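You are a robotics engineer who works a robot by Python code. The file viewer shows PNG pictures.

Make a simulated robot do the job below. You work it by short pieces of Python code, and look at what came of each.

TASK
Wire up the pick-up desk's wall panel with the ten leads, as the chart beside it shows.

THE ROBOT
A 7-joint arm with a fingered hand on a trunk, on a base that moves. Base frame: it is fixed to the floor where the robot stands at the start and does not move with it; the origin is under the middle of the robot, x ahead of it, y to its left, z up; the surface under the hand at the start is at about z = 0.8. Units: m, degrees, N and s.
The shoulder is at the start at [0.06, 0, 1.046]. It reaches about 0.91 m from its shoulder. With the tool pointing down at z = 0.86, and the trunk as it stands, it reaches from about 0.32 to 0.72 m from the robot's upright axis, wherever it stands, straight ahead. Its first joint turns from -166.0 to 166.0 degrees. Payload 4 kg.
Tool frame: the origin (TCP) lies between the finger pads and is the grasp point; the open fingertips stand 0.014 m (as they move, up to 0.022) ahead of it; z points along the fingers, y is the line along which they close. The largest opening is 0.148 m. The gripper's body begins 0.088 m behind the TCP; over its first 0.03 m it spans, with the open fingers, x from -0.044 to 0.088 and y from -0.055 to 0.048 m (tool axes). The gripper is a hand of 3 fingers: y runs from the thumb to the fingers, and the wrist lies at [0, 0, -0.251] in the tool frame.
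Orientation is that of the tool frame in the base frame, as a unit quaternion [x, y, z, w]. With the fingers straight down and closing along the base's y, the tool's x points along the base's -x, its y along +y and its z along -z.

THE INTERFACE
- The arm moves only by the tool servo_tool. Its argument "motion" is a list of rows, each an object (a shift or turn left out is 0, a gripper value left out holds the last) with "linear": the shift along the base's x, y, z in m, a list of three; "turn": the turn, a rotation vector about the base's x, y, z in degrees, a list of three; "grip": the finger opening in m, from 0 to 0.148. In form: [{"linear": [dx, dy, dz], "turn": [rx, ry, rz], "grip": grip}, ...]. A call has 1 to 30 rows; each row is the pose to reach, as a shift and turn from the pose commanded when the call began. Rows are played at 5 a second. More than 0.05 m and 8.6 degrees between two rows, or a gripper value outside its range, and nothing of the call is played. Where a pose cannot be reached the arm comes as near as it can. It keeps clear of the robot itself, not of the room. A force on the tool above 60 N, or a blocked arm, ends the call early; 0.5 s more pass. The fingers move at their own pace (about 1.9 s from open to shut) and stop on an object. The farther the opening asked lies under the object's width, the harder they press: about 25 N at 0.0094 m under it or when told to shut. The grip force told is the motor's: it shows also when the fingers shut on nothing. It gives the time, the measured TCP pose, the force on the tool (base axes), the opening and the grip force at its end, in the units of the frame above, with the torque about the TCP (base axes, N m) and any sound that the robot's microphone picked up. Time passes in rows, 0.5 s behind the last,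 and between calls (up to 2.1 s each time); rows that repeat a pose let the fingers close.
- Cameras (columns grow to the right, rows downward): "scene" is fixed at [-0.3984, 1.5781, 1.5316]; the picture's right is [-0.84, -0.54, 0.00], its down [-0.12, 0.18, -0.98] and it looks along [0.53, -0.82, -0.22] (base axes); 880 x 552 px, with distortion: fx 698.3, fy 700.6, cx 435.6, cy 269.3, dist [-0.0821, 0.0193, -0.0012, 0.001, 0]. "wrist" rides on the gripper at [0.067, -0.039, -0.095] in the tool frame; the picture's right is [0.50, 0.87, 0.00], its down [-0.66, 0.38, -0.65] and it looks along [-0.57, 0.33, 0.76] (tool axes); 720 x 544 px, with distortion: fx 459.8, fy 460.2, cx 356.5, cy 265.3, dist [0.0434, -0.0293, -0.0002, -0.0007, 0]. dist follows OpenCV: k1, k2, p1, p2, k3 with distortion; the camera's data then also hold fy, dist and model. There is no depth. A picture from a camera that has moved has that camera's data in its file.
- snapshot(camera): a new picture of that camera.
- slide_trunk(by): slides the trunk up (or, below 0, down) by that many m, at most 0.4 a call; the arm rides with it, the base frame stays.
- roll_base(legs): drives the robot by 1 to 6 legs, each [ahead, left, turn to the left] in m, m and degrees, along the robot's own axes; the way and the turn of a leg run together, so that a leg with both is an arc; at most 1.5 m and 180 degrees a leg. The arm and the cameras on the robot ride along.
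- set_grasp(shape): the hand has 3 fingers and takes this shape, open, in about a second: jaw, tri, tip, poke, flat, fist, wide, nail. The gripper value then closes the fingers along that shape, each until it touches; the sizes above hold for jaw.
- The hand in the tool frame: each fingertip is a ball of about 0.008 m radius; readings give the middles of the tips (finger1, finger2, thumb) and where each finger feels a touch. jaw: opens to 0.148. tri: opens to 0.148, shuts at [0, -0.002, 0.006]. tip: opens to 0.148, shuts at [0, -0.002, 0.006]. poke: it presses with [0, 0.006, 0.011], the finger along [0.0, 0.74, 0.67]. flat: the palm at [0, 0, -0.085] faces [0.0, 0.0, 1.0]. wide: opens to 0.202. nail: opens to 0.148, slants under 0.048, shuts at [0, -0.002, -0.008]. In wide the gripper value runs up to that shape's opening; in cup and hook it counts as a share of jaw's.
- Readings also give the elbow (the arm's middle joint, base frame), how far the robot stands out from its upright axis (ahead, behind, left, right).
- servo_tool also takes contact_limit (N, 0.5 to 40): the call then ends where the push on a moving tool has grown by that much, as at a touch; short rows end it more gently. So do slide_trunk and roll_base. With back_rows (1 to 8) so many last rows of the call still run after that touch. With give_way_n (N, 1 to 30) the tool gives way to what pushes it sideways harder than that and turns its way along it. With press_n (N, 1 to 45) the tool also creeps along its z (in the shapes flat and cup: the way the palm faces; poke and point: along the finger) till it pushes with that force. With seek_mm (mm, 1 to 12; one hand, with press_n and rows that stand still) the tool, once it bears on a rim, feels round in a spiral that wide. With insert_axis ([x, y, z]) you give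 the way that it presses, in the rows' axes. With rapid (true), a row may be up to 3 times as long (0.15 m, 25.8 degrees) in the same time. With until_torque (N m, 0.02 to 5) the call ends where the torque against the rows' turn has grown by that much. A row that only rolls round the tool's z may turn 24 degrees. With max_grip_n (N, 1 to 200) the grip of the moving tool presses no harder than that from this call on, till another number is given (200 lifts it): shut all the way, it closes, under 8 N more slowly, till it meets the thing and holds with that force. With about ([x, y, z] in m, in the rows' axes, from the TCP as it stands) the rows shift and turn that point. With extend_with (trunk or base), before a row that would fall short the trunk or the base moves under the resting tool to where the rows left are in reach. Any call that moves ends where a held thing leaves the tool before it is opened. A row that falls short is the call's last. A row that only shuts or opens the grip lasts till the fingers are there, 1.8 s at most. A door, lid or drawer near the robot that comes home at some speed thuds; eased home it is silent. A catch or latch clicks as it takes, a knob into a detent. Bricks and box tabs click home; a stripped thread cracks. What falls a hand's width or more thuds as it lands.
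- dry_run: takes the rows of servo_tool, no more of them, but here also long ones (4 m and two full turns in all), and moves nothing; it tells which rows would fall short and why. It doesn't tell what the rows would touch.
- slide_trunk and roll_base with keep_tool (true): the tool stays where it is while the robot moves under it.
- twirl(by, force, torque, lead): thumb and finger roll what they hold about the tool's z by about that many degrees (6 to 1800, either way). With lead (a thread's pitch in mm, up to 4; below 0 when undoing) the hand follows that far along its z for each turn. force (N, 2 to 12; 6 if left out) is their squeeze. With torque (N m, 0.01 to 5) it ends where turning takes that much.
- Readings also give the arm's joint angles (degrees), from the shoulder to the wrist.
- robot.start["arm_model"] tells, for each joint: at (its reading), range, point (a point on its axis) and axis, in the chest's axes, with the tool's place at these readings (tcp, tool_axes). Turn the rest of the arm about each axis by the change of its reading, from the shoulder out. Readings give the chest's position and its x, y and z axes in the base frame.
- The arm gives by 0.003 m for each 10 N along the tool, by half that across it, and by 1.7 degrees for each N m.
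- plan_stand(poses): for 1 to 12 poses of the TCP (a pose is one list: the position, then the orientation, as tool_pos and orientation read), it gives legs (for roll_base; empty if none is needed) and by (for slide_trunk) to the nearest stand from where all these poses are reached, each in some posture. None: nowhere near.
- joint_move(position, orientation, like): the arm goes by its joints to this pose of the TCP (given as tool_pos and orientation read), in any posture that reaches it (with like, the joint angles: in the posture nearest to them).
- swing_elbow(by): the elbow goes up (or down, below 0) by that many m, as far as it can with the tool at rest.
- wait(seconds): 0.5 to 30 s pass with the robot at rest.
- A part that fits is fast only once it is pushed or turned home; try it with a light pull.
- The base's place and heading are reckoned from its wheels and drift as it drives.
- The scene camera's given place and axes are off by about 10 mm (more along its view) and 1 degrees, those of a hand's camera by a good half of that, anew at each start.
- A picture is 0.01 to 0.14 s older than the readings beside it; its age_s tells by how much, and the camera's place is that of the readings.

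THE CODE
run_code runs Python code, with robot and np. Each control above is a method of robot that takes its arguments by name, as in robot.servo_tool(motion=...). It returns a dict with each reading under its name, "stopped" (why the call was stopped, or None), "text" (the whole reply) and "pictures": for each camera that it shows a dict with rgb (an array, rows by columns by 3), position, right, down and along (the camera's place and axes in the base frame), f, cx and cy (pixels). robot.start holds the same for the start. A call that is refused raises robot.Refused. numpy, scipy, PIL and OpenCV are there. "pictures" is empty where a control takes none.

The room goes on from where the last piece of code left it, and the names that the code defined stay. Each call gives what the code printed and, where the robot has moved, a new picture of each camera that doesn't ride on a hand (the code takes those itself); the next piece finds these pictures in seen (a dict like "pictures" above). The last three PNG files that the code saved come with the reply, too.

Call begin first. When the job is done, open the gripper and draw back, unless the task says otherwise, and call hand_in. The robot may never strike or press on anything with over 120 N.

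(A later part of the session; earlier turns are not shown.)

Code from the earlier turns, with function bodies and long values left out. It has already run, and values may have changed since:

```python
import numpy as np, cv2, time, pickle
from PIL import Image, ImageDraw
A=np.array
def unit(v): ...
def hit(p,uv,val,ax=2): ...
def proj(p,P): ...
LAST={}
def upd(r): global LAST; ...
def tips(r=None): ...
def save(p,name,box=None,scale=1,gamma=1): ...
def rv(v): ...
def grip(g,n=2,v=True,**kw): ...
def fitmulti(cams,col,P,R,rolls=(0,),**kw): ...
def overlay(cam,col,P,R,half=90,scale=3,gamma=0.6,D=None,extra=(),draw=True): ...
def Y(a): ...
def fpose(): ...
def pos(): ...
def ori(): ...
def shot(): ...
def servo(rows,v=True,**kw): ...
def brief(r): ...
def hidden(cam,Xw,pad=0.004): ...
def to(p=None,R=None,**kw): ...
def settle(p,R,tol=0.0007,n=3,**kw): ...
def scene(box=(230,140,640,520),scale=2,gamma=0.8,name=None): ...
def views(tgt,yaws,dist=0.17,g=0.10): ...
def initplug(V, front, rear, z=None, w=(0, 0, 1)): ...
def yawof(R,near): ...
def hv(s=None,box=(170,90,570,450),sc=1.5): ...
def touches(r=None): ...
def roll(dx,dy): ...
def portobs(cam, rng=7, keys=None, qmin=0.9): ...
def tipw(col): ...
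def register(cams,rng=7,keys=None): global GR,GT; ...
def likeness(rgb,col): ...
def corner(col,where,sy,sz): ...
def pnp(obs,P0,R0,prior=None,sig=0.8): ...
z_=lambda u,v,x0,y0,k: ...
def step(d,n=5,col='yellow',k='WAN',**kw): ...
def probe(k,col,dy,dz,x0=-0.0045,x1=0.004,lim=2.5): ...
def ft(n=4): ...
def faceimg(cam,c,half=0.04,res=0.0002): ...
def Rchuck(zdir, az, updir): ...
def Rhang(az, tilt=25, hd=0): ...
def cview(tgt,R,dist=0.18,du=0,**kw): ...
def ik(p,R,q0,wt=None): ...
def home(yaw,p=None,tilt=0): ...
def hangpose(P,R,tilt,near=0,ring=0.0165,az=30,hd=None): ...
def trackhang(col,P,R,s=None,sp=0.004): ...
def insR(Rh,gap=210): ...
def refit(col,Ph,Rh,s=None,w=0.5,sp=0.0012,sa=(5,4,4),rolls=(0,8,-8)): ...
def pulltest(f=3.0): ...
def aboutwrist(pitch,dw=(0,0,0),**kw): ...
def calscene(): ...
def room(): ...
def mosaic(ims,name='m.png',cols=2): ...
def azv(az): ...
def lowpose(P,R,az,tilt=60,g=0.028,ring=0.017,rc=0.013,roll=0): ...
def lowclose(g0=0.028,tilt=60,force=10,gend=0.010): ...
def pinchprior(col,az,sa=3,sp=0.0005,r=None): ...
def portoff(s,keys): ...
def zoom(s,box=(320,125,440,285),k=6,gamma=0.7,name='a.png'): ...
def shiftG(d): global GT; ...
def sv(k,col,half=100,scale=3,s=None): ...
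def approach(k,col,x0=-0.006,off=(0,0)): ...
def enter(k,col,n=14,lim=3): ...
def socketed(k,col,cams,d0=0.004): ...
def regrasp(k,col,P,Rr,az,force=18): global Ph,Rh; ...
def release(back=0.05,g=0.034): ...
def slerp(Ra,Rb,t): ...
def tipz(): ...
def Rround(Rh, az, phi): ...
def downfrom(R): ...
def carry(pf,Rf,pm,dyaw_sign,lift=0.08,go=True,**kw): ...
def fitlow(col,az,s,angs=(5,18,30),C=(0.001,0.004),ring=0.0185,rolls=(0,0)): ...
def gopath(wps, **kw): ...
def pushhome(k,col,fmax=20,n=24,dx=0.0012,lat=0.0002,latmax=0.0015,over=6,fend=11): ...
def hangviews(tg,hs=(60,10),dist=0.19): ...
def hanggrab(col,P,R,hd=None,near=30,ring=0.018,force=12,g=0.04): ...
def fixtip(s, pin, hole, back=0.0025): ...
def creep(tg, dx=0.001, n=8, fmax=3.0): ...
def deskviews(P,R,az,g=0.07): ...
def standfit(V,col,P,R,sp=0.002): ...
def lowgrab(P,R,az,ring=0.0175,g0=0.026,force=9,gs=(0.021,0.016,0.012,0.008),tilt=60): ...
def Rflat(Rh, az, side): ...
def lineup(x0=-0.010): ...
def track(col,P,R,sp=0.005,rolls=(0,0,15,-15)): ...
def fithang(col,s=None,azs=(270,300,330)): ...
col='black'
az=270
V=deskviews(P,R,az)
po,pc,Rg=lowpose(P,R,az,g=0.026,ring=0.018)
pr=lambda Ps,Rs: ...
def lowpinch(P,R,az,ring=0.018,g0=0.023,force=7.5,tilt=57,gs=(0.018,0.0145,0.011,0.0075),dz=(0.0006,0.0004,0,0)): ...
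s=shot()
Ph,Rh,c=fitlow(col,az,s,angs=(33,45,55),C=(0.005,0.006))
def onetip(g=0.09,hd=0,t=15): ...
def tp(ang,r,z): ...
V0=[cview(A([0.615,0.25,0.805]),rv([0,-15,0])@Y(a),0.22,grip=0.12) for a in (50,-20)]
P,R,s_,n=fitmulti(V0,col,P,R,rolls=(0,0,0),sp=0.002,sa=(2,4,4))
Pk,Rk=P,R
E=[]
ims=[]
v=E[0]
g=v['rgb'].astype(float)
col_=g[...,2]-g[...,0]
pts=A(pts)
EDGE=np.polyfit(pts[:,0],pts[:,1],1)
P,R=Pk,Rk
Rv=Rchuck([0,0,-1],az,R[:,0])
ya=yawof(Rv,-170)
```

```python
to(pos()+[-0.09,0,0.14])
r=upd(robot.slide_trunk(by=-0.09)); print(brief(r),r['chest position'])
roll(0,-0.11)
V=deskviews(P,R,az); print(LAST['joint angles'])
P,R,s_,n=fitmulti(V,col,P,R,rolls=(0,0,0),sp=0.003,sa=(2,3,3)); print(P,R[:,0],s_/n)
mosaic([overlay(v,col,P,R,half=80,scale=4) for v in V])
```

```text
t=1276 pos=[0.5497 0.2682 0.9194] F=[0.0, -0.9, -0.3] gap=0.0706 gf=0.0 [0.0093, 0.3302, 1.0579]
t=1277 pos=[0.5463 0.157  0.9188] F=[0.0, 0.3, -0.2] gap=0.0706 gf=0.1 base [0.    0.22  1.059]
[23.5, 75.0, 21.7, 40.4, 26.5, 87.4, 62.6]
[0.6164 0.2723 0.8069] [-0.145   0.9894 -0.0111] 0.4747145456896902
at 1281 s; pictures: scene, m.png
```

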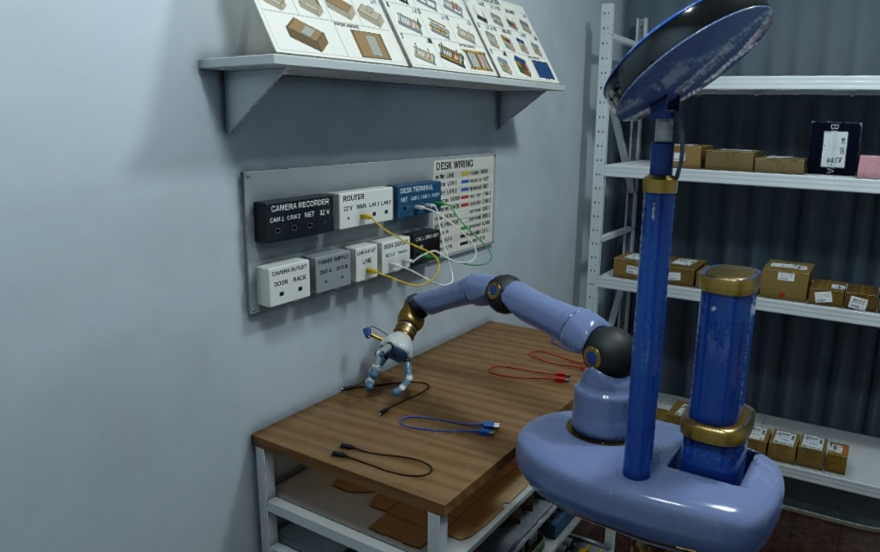

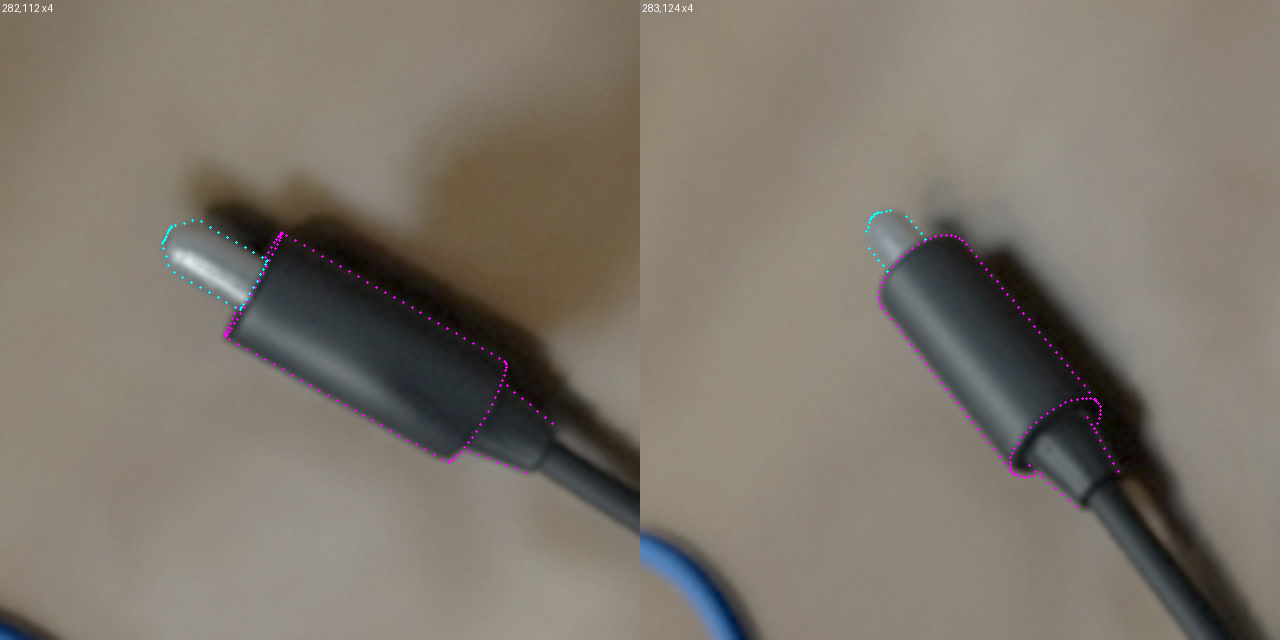

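```python
po,pc,Rg=lowpose(P,R,az,g=0.023,ring=0.018,tilt=57)
to(po+[0,0,0.014],Rg,step=0.015,hold=1,check=None,grip=0.023)
lowpinch(P,R,az,gs=(0.018,0.0145,0.011,0.007))
r=gopath([(pos()+[0,0,0.015],ori())],step=0.004,hold=2,check=None,v=True); print(tips().round(4).tolist())
s=shot(); Ph,Rh,c=fitlow(col,az,s,angs=(20,33,45),C=(0.004,0.004))
overlay(c,col,Ph,Rh,half=80,scale=4.5).save('a.png')
```

```text
t=1286 pos=[0.6187 0.2536 0.8207] F=[-1.0, 0.5, 1.1] gap=0.0222 gf=0.1 STOPPED: stopped in row 6: the force on the tool changed by as much as was asked touch:[[.0201,.0161,.0117],[-.0204,.0164,.0107],-]
tips [0.81   0.8096 0.8335] off [-0.5  0.2  0.5]
0.018 [0.8092 0.8106 0.8324] [[0.0158, 0.0096, 0.0071], [-0.0161, 0.0086, 0.006], [0.0, -0.0172, 0.0059]] gf 0.0 [True, True, False] None
0.0145 [0.8127 0.8109 0.8283] [[0.0119, 0.0057, 0.0051], [-0.0133, 0.007, 0.0064], [-0.0002, -0.0134, 0.0058]] gf 0.1 [True, False, False] None
0.011 [0.813  0.8116 0.8272] [[0.0116, 0.0053, 0.0051], [-0.0123, 0.0062, 0.0062], [-0.0002, -0.0116, 0.0051]] gf 0.0 [True, True, False] None
0.007 [0.8127 0.8125 0.8263] [[0.0119, 0.0054, 0.0055], [-0.0121, 0.0049, 0.0067], [0.0007, -0.0108, 0.0055]] gf 0.0 [True, True, False] None
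t=1290 pos=[0.6189 0.2541 0.8202] F=[0.19, 0.23, 0.01] gap=0.0065 gf=0.0 touch:[[.0063,.0074,.0066],[-.0048,.0069,.0082],-]
t=1292 pos=[0.6187 0.2529 0.835 ] F=[-0.01, 0.54, -0.33] gap=0.0066 gf=0.1 touch:[[.0057,.0076,.0075],[-.005,.0079,.0085],-]
[[0.0113, 0.005, 0.0061], [-0.0113, 0.006, 0.0054], [0.0005, -0.0121, 0.0062]]
in hand [-0.0001 -0.0012  0.0249] [-0.024 -0.566  0.824] [-1.     0.013 -0.02 ] [0.46, 0.47, 0.46]
at 1292 s; pictures: scene, a.png
```

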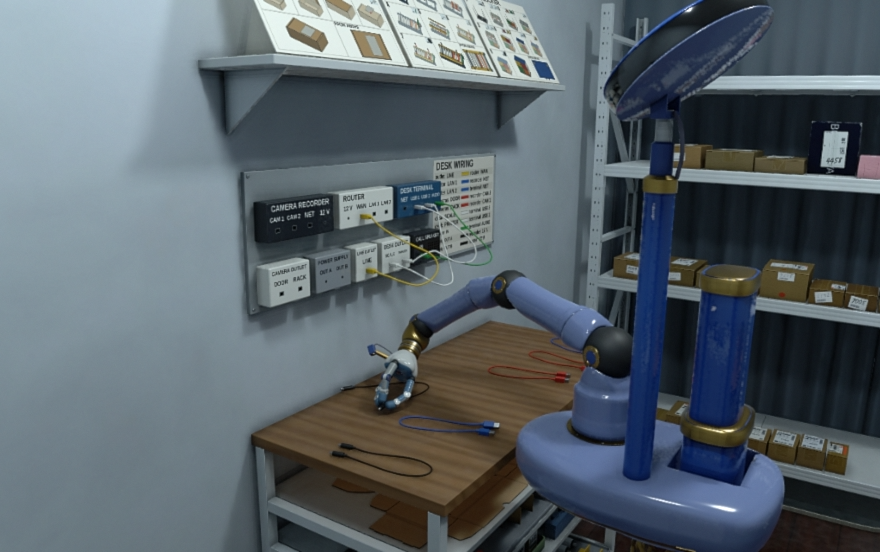

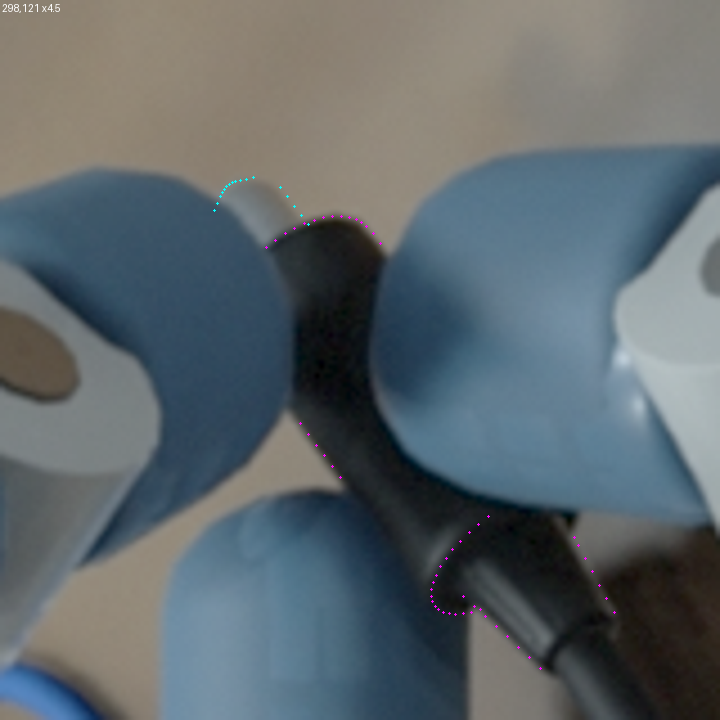

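```python
def edgeobs(s,xs=(0.70,0.72,0.74,0.76),y0=0.535):
    out=[]
    for x in xs:
        ys=np.arange(y0-0.012,y0+0.012,0.0003); G=np.stack([np.full_like(ys,x),ys,np.full_like(ys,0.8)],1); U=proj(s,G).astype(np.float32)
        if hidden(s,G[len(G)//2],0.004): continue
        v=cv2.remap(s['rgb'],U[None,:,0].copy(),U[None,:,1].copy(),cv2.INTER_LINEAR)[0].astype(float); d=np.convolve(np.diff(v[:,2]-v[:,0]),np.ones(3),'same'); i=d.argmax()
        if d[i]>6: out.append((x,ys[i]+0.00015))
    return A(out)
def anvilpose(Ye,gap,x=0.68,ring=0.018):
    Ra=Rround(Rh,az,-45); n=unit([0,1,1]); C=Ph-ring*Rh[:,0]
    return A([x,Ye,0.8])+n*(0.00575+gap)-Ra@C,Ra
p0,R0=fpose(); pa,Ra=anvilpose(0.532,0.014)
r=gopath([(A([0.63,0.36,0.845]),slerp(R0,Ra,0.35)),(A([0.66,0.48,0.85]),slerp(R0,Ra,0.8)),(pa,Ra)],step=0.012,astep=4,hold=2,v=True,check=None); print(LAST['joint angles'])
s=shot(); Ph,Rh,c=fitlow(col,az,s,angs=(33,45),C=(0.005,0.006)); eo=edgeobs(s,(0.62,0.63,0.64,0.65,0.70,0.72,0.74,0.76,0.78)); print(eo)
mosaic([overlay(s,col,s['P']+s['R']@Ph,s['R']@Rh,half=200,scale=2.2,extra=[A([x,y,0.8]) for x,y in eo]),scene((230,350,430,520),4.5)])
```

```text
t=1299 pos=[0.6768 0.5558 0.8234] F=[-0.03, -0.27, -0.3] gap=0.0063 gf=0.2
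[-23.6, 91.4, 63.1, 55.0, 40.6, -91.7, 64.4]
in hand [-0.0004 -0.0066  0.0213] [ 0.001 -0.5    0.866] [-1.    -0.001  0.001] [0.22, 0.23]
[[0.63   0.5402]
 [0.64   0.5402]
 [0.65   0.5402]
 [0.72   0.5441]
 [0.74   0.5399]
 [0.76   0.5333]
 [0.78   0.5327]]
at 1299 s; pictures: scene, m.png
```

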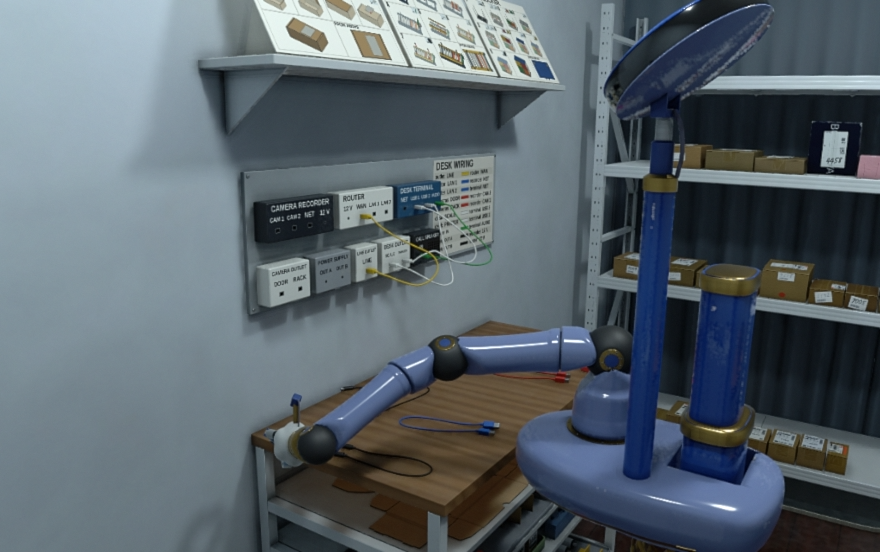

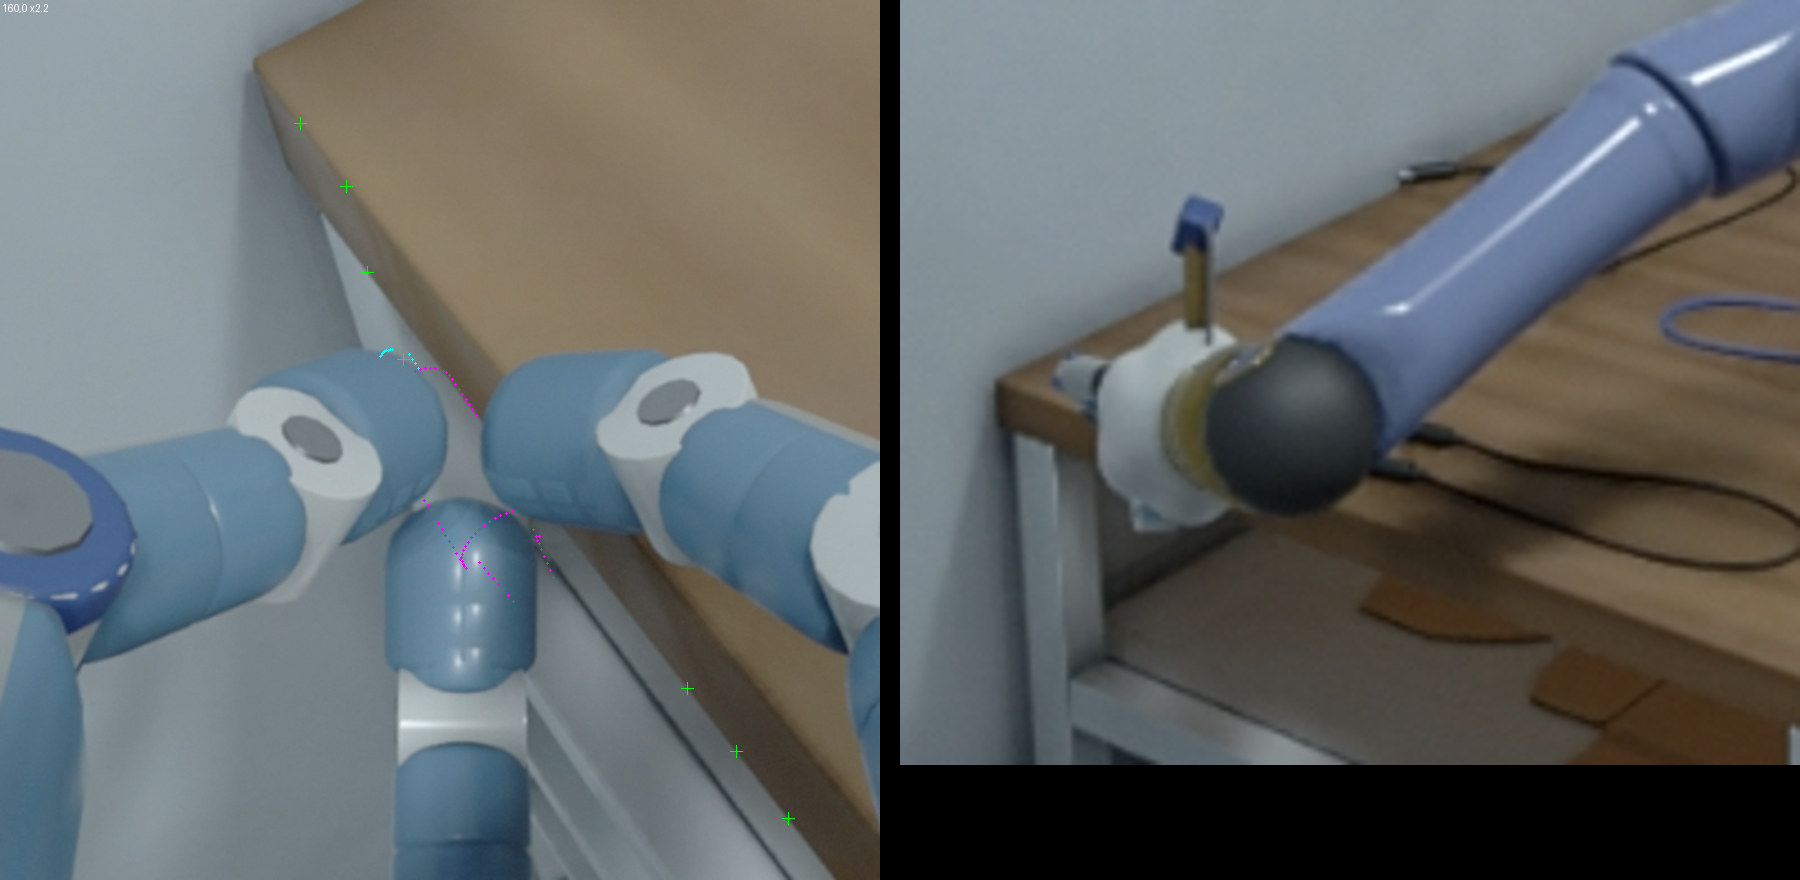

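```python
to(pos()+[-0.03,0.0,0.10],check=None)
home(-150+0,p=[0.50,0.38,1.0]) if False else None
p0,R0=fpose(); to(A([0.55,0.42,0.98]),downfrom(R0)); print(LAST['joint angles'])
roll(0,0.12)
home(-60,p=[0.48,0.40,0.98])
V0=views(A([0.60,0.42,0.806]),[-40,20],dist=0.26,g=0.148)
mosaic([hv(v,(0,0,720,544),1.35) for v in V0])
```

```text
[17.4, 71.7, 96.3, 78.7, 106.9, -99.6, 38.9]
t=1305 pos=[0.5538 0.5384 0.9797] F=[0.3, 0.3, -0.1] gap=0.0063 gf=0.1 base [0.003 0.341 1.058]
t=1309 pos=[0.4798 0.4001 0.9788] F=[-0.2, -0.1, -0.8] gap=0.0063 gf=0.1 [-7.9, 16.0, 1.8, 106.1, -0.5, 57.8, -21.1]
at 1313 s; pictures: scene, m.png
```

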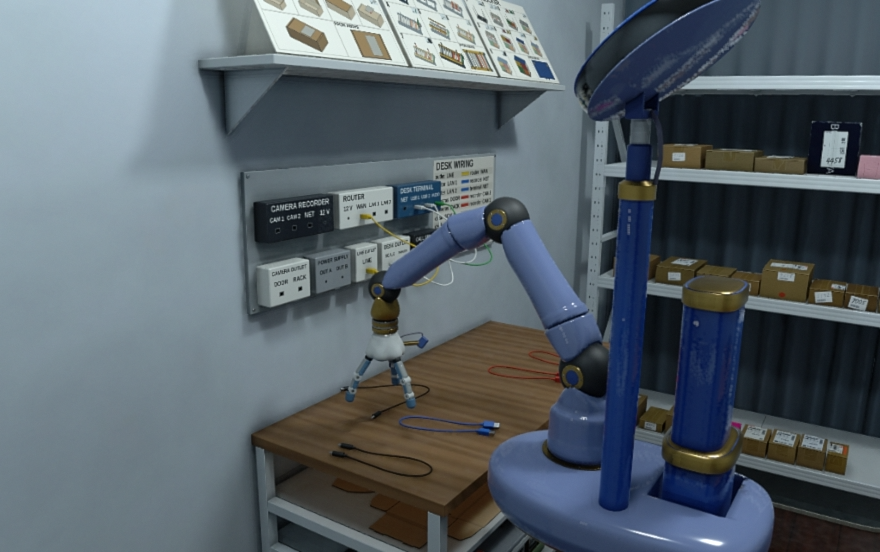

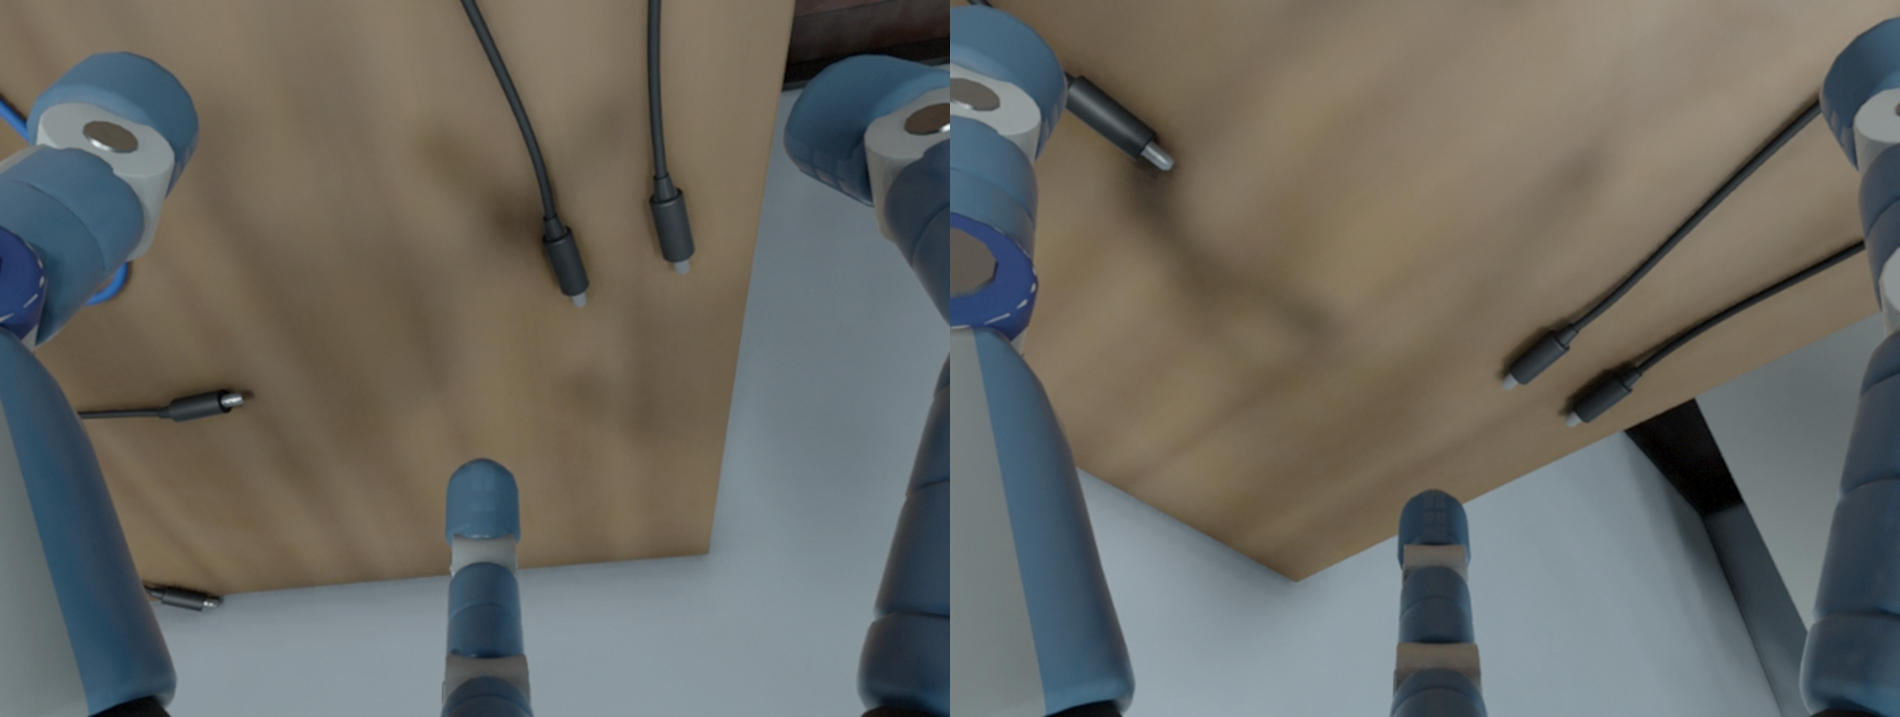

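```python
eo=edgeobs(V0[0],(0.56,0.58,0.60,0.62,0.64,0.68)); print(eo); 
P,R=initplug(V0,[(515,193),(480,312)],[(506,149),(509,290)])
P,R,s_,n=fitmulti(V0,col,P,R,rolls=(0,0,0),sp=0.002,sa=(2,4,4)); print(P,R[:,0],s_/n)
r=upd(robot.slide_trunk(by=0.09))
Rv=Rchuck([0,0,-1],az,R[:,0]); ya=yawof(Rv,-260); print(ya)
home(ya+25,p=[0.50,0.46,0.98])
V=deskviews(P,R,az); print(LAST['joint angles'])
P,R,s_,n=fitmulti(V,col,P,R,rolls=(0,0),sp=0.001,sa=(2,3,3)); print(P,R[:,0],s_/n)
print(edgeobs(V[0],(0.52,0.54,0.56,0.58,0.60,0.62)),V[0]['position'])
mosaic([overlay(v,col,P,R,half=150,scale=2.6) for v in V])
```

```text
[[0.56   0.5327]
 [0.58   0.5327]
 [0.6    0.5324]
 [0.62   0.5324]
 [0.64   0.5321]
 [0.68   0.5321]]
[0.5733 0.5023 0.8056] [0.9724 0.2332 0.0033] 0.5126419772941898
-256.51609342322973
t=1319 pos=[0.4996 0.4602 0.9797] F=[0.4, 0.5, 0.4] gap=0.1480 gf=0.0 [-19.0, 28.9, -3.0, 104.4, 1.8, 47.0, 155.8]
[11.6, 53.8, 28.2, 137.2, 8.7, -59.1, 153.1]
[0.5719 0.5023 0.8057] [ 0.9694  0.2429 -0.0365] 0.42956410925278127
[[0.54   0.5324]
 [0.56   0.5324]
 [0.58   0.5327]] [0.606  0.4246 0.9713]
at 1323 s; pictures: scene, m.png
```

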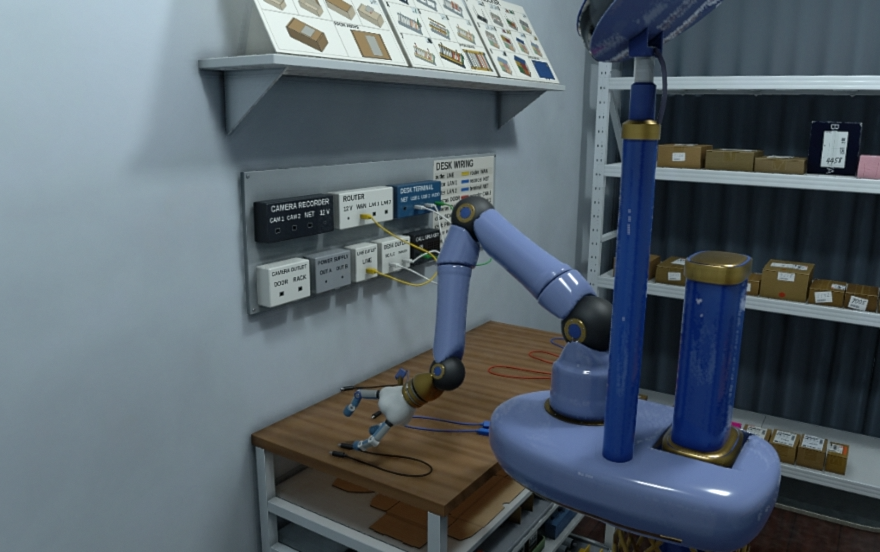

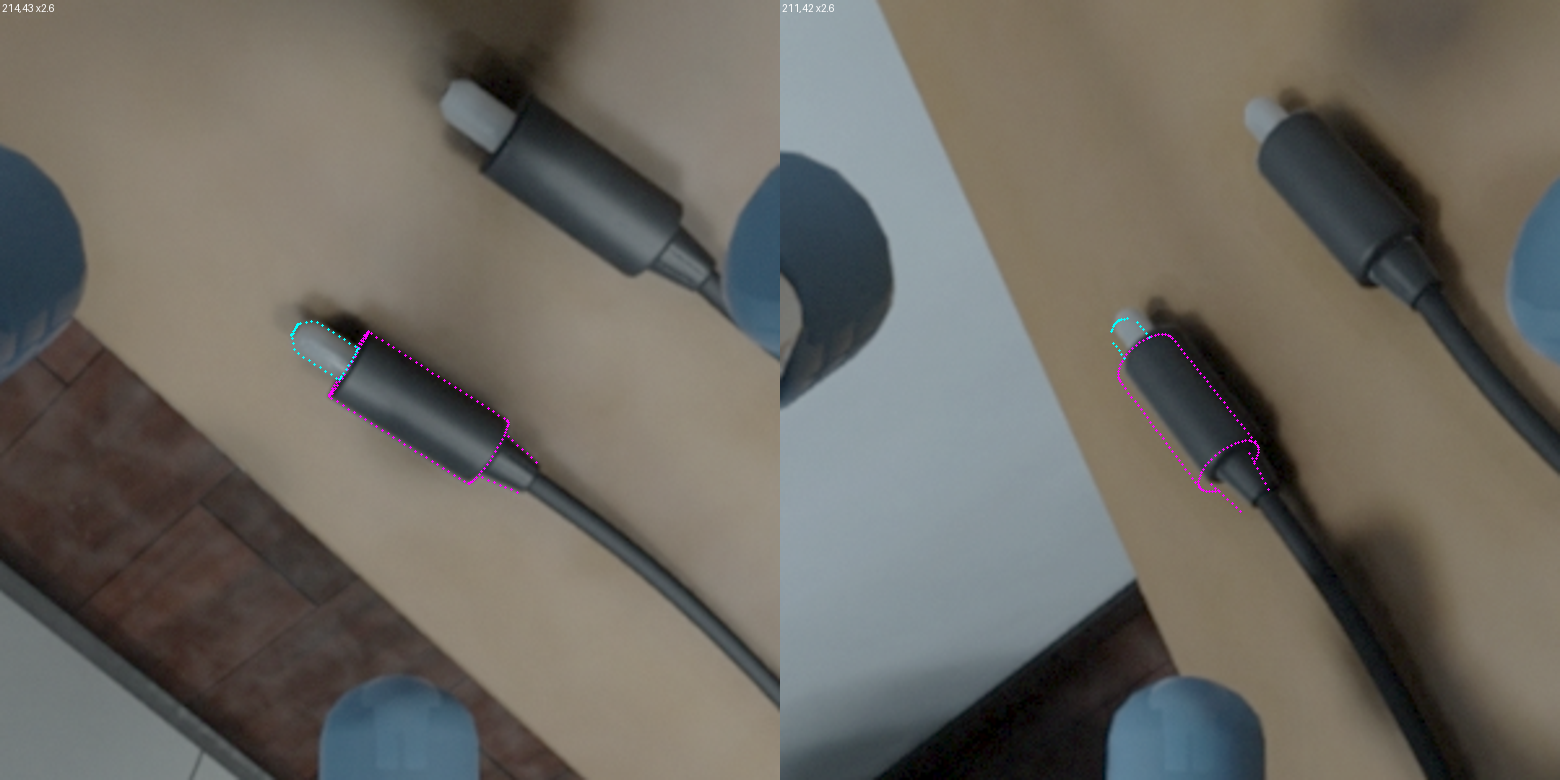

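```python
Ye=0.5324
def pregrasp(P,R,az,g=0.023,tilt=57,z=0.8059):
    po,pc,Rg=lowpose(P,R,az,g=g,ring=0.018,tilt=tilt)
    to(po+[0,0,0.014],Rg,step=0.015,hold=3,check=None,grip=g)
    s=shot(); pr=lambda Ps,Rs:((Ps[:,2]-z)/0.0003)**2+(Rs[:,2,0]/np.radians(2))**2
    P1,R1,s_,n=fitmulti([s],col,P,R,rolls=(0,0),sp=0.0015,sa=(2,3,3),prior=pr); print('shift',((P1-P)*1000).round(1),R1[:,0].round(2),round(s_/n,2)); return P1,R1,overlay(s,col,P1,R1,half=100,scale=3.5)
P,R,im0=pregrasp(P,R,az)
lowpinch(P,R,az,gs=(0.018,0.0145,0.0105,0.006),force=4)
r=gopath([(pos()+[0,0,0.006],ori())],step=0.003,hold=1,check=None,v=True); print(tips().round(4).tolist())
s=shot(); Ph,Rh,c=fitlow(col,az,s,angs=(33,45),C=(0.005,0.006))
mosaic([im0,overlay(c,col,Ph,Rh,half=80,scale=4.5)])
```

```text
shift [0.8 0.  0.2] [0.98 0.22 0.  ] 0.47
t=1329 pos=[0.5547 0.4981 0.8203] F=[0.3, 0.0, 1.0] gap=0.0223 gf=0.2 STOPPED: stopped in row 7: the force on the tool changed by as much as was asked touch:[[.0199,.0164,.0104],[-.0195,.0162,.011],-]
tips [0.8097 0.8095 0.8331] off [ 0.6 -0.   0.1]
0.018 [0.8089 0.8096 0.8309] [[0.0151, 0.0093, 0.006], [-0.0155, 0.0087, 0.0057], [0.0001, -0.0168, 0.0059]] gf 0.1 [False, False, False] None
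0.0145 [0.8099 0.8115 0.8291] [[0.0126, 0.0081, 0.0062], [-0.0132, 0.0065, 0.0057], [0.0, -0.0147, 0.006]] gf 0.1 [False, False, False] None
0.0105 [0.8102 0.8109 0.827 ] [[0.0125, 0.0077, 0.0061], [-0.0127, 0.0071, 0.0058], [0.0, -0.0126, 0.0066]] gf 0.1 [True, True, False] None
0.006 [0.8137 0.8143 0.8246] [[0.0111, 0.0038, 0.0057], [-0.0109, 0.0034, 0.0052], [-0.0003, -0.0082, 0.0041]] gf 3.6 [True, True, False] None
t=1332 pos=[0.5547 0.4975 0.82  ] F=[-0.25, -0.37, -0.03] gap=0.0085 gf=3.6 touch:[[.0049,.0064,.0067],[-.0055,.0042,.0074],-]
t=1333 pos=[0.5543 0.4971 0.8268] F=[-0.2, -0.4, -1.1] gap=0.0083 gf=4.5 touch:[[.0055,.006,.0071],[-.0049,.0051,.0067],-]
[[0.0111, 0.0038, 0.0057], [-0.0109, 0.0034, 0.0052], [-0.0003, -0.0082, 0.0041]]
in hand [ 0.0003 -0.0031  0.0222] [ 0.003 -0.588  0.809] [-1.    -0.001  0.002] [0.31, 0.31]
at 1333 s; pictures: scene, m.png
```

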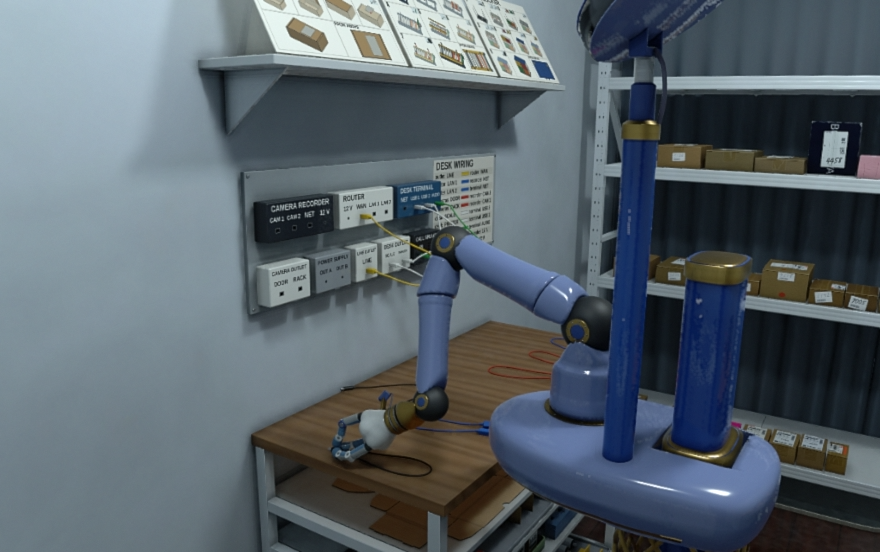

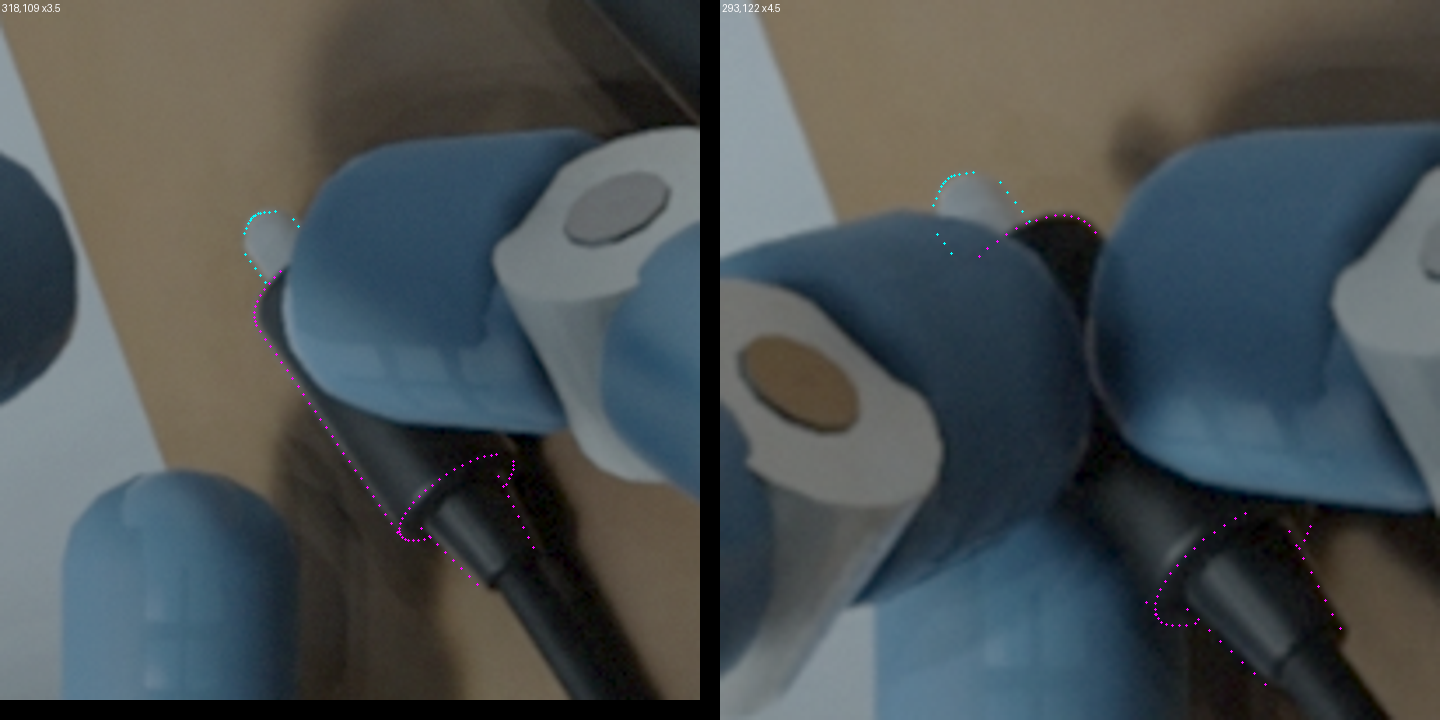

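```python
def anvil(Ye,x,nmax=16,fmax=6):
    p0,R0=fpose(); pa,Ra=anvilpose(Ye,0.005,x=x)
    r=gopath([((p0+pa)/2+[0,0,0.006],slerp(R0,Ra,0.5)),(pa,Ra)],step=0.006,astep=4,hold=1,v=True,check=None); settle(pa,Ra,tol=0.0007)
    s=shot(); im=overlay(s,col,s['P']+s['R']@Ph,s['R']@Rh,half=130,scale=3,extra=[A([xx,Ye,0.8]) for xx in np.arange(x-0.06,x+0.08,0.01)])
    n=unit([0,1,1]); log=[]
    for i in range(nmax):
        r=servo([{'linear':(-0.001*n).tolist()}]*3,v=False); F=A(r.get('mean force',r['contact_force'])); T=touches(); tp=tips()
        off=[((t-tp[j])@Ra.T@n)*1000 for j,t in enumerate(T[:2]) if t is not None]
        log.append('%.1f F%.1f side%.1f off%s th%s gf%.0f'%((pa-pos())@n*1000,F@n,F@unit([0,1,-1]),np.round(off,1),T[2] is not None,r['gripper_force']))
        if F@n>fmax: break
    print('\n'.join(log)); print(tips().round(4).tolist()); return im
im0=anvil(Ye,0.575,nmax=13,fmax=5)
s=shot(); mosaic([im0,zoom(s,(290,110,470,300),4,name=None)])
```

```text
t=1337 pos=[0.5717 0.5476 0.8133] F=[0.2, 2.5, 0.8] gap=0.0057 gf=0.1 touch:[[.0052,.0081,.0083],[-.0054,.0075,.0091],-]
0.4 F3.2 side-0.2 off[-3.7 -4.1] thFalse gf0
1.3 F3.9 side-0.3 off[-3.3 -3.5] thFalse gf0
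1.7 F5.8 side0.6 off[-3.8 -3. ] thFalse gf0
[[0.0101, 0.0049, 0.0055], [-0.0101, 0.0054, 0.0056], [0.0005, -0.0112, 0.0062]]
at 1341 s; pictures: scene, m.png
```

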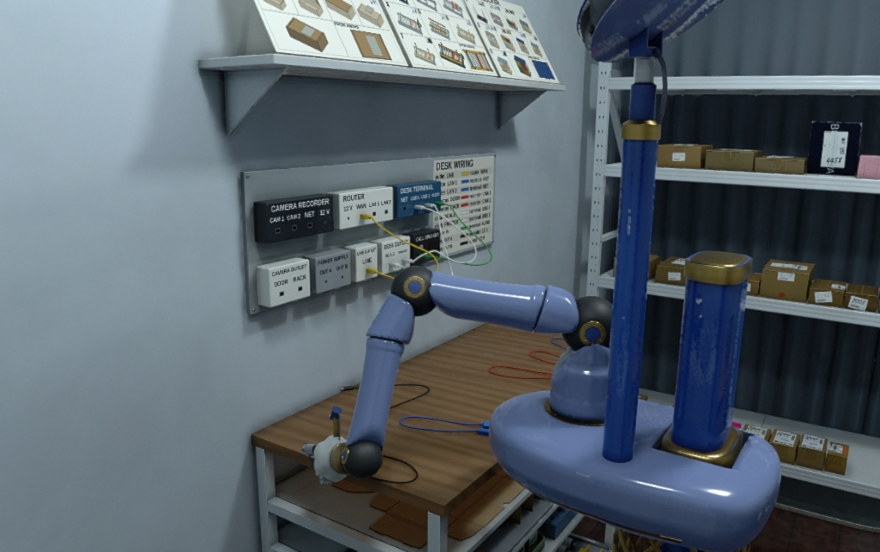

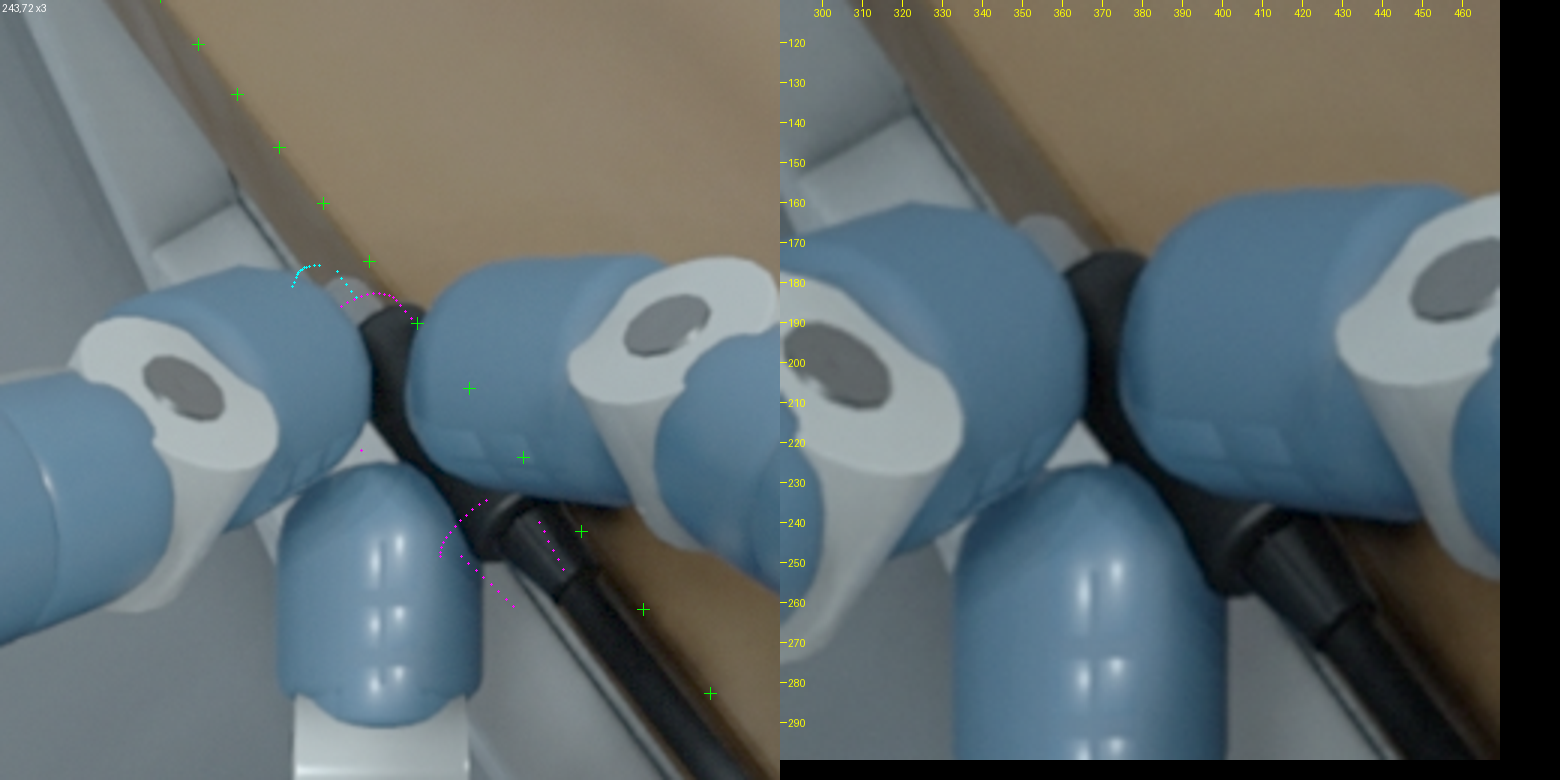

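```python
n=unit([0,1,1]); pa=pos()
def astep(d,g=None,rows=3):
    row={'linear':(-d*n).tolist()}
    if g is not None: row['grip']=g
    r=servo([row]*rows,v=False); F=A(r.get('mean force',r['contact_force'])); T=touches(); tp=tips(); Ra=ori()
    off=[((t-tp[j])@Ra.T@n)*1000 for j,t in enumerate(T[:2]) if t is not None]
    print('%.1f F%.1f side%.1f off%s th%s gf%.0f gap%.4f'%((pa-pos())@n*1000,F@n,F@unit([0,1,-1]),np.round(off,1),T[2] is not None,r['gripper_force'],r['finger_gap']),tp[:,:2].round(4).tolist(),r['stopped']); return F@n,T
astep(0.0,0.0095); astep(0.001,0.013)
for i in range(8):
    f,T=astep(0.001)
    if f>6 or T[2] is not None: break
s=shot(); zoom(s,(290,110,470,300),4)
```

```text
-2.6 F3.3 side0.2 off[-5.2 -4. ] thFalse gf0 gap0.0100 [[0.009, 0.0076], [-0.0104, 0.008], [0.0003, -0.0135]] None
1.4 F2.8 side2.5 off[-1.1] thFalse gf0 gap0.0137 [[0.012, 0.0092], [-0.0139, 0.0086], [0.0009, -0.0149]] None
2.9 F1.5 side2.7 off[-0.3] thFalse gf0 gap0.0133 [[0.0128, 0.0069], [-0.013, 0.008], [0.0009, -0.0149]] None
3.8 F1.5 side0.2 off[0.3 0.3] thFalse gf0 gap0.0132 [[0.0127, 0.0076], [-0.0119, 0.008], [0.0009, -0.0149]] None
4.6 F1.4 side0.8 off[-1.1  0.9] thFalse gf0 gap0.0137 [[0.012, 0.0064], [-0.0122, 0.0073], [0.0009, -0.0149]] None
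6.0 F1.0 side0.5 off[1.8 2.4] thFalse gf0 gap0.0124 [[0.0122, 0.0079], [-0.0128, 0.0081], [0.0009, -0.0149]] None
7.4 F0.1 side0.2 off[3.  2.2] thFalse gf0 gap0.0142 [[0.0128, 0.0072], [-0.0117, 0.0079], [0.0009, -0.0149]] None
8.2 F0.4 side0.0 off[1.3 2.1] thFalse gf0 gap0.0130 [[0.0122, 0.007], [-0.0125, 0.0076], [0.0009, -0.0149]] None
9.1 F1.4 side-0.6 off[-4.8] thTrue gf0 gap0.0128 [[0.0122, 0.007], [-0.0122, 0.0073], [0.0009, -0.0149]] None
at 1350 s; pictures: scene, a.png
```

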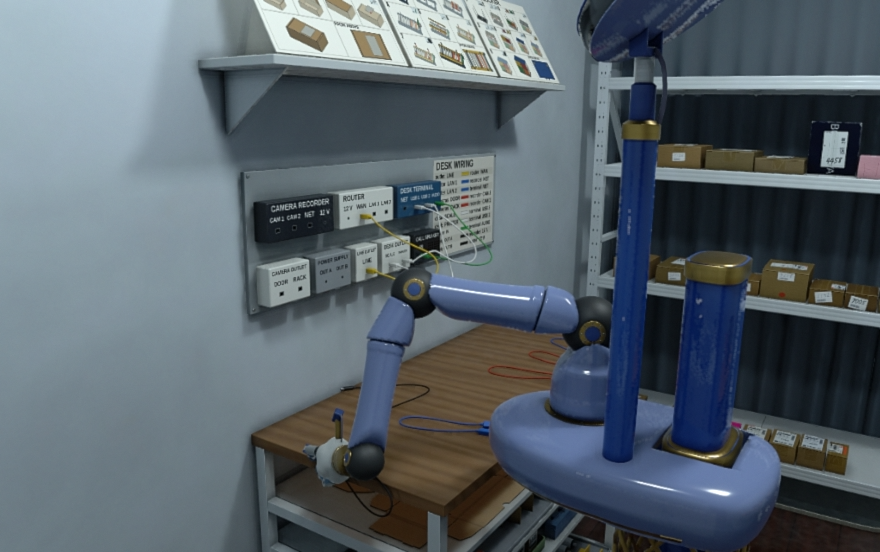

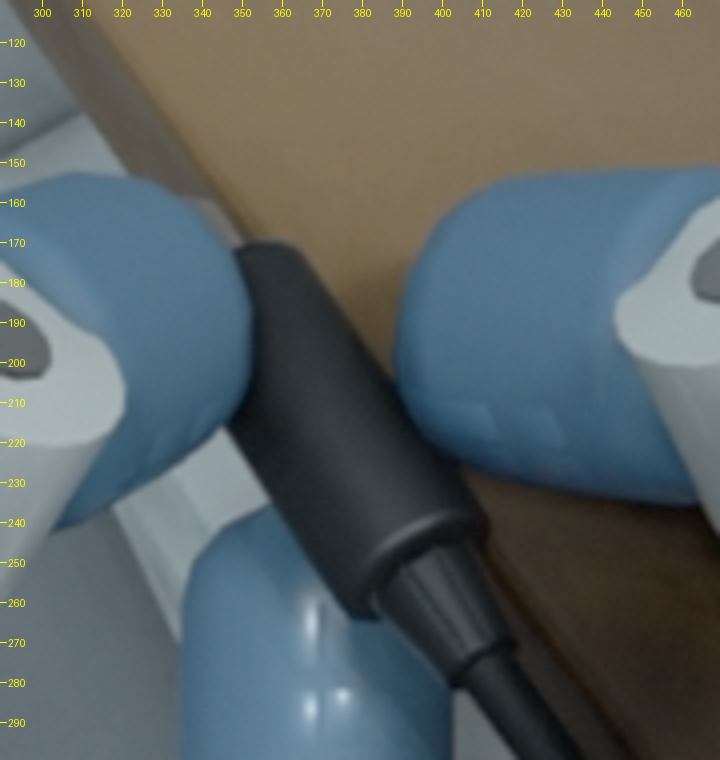

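```python
grip(0,n=2,max_grip_n=11); print(tips().round(4).tolist())
r=gopath([(pos()+n*0.015,ori()),(pos()+[0.0,0.0,0.05],ori())],step=0.005,hold=1,check=None,v=True); print(tips().round(4).tolist())
s=shot(); Ph,Rh,c=fitlow(col,az,s,angs=(5,18,30),C=(0.0,0.005))
mosaic([overlay(c,col,Ph,Rh,half=80,scale=4.5),scene((250,330,520,552),3.3)])
```

```text
t=1353 pos=[0.5732 0.5406 0.8074] F=[-0.13, 1.38, 1.57] gap=0.0113 gf=10.8 touch:[[.0061,.0037,.0043],[-.005,.0022,.0037],[-.0001,-.0091,.0079]]
[[0.0098, 0.0048, 0.0052], [-0.0106, 0.0042, 0.0041], [-0.0004, -0.0121, 0.0064]]
t=1356 pos=[0.5726 0.5405 0.857 ] F=[0.2, 0.0, 1.0] gap=0.0115 gf=7.4 touch:[[.0065,.0031,.0047],[-.0053,.0038,.0044],[.0001,-.0073,.0077]]
[[0.0113, 0.0073, 0.0052], [-0.0109, 0.0058, 0.0051], [0.0006, -0.0131, 0.0042]]
in hand [ 0.0008 -0.0058  0.0181] [ 0.035 -0.427  0.904] [-0.999 -0.016  0.031] [0.48, 0.48, 0.47]
at 1356 s; pictures: scene, m.png
```

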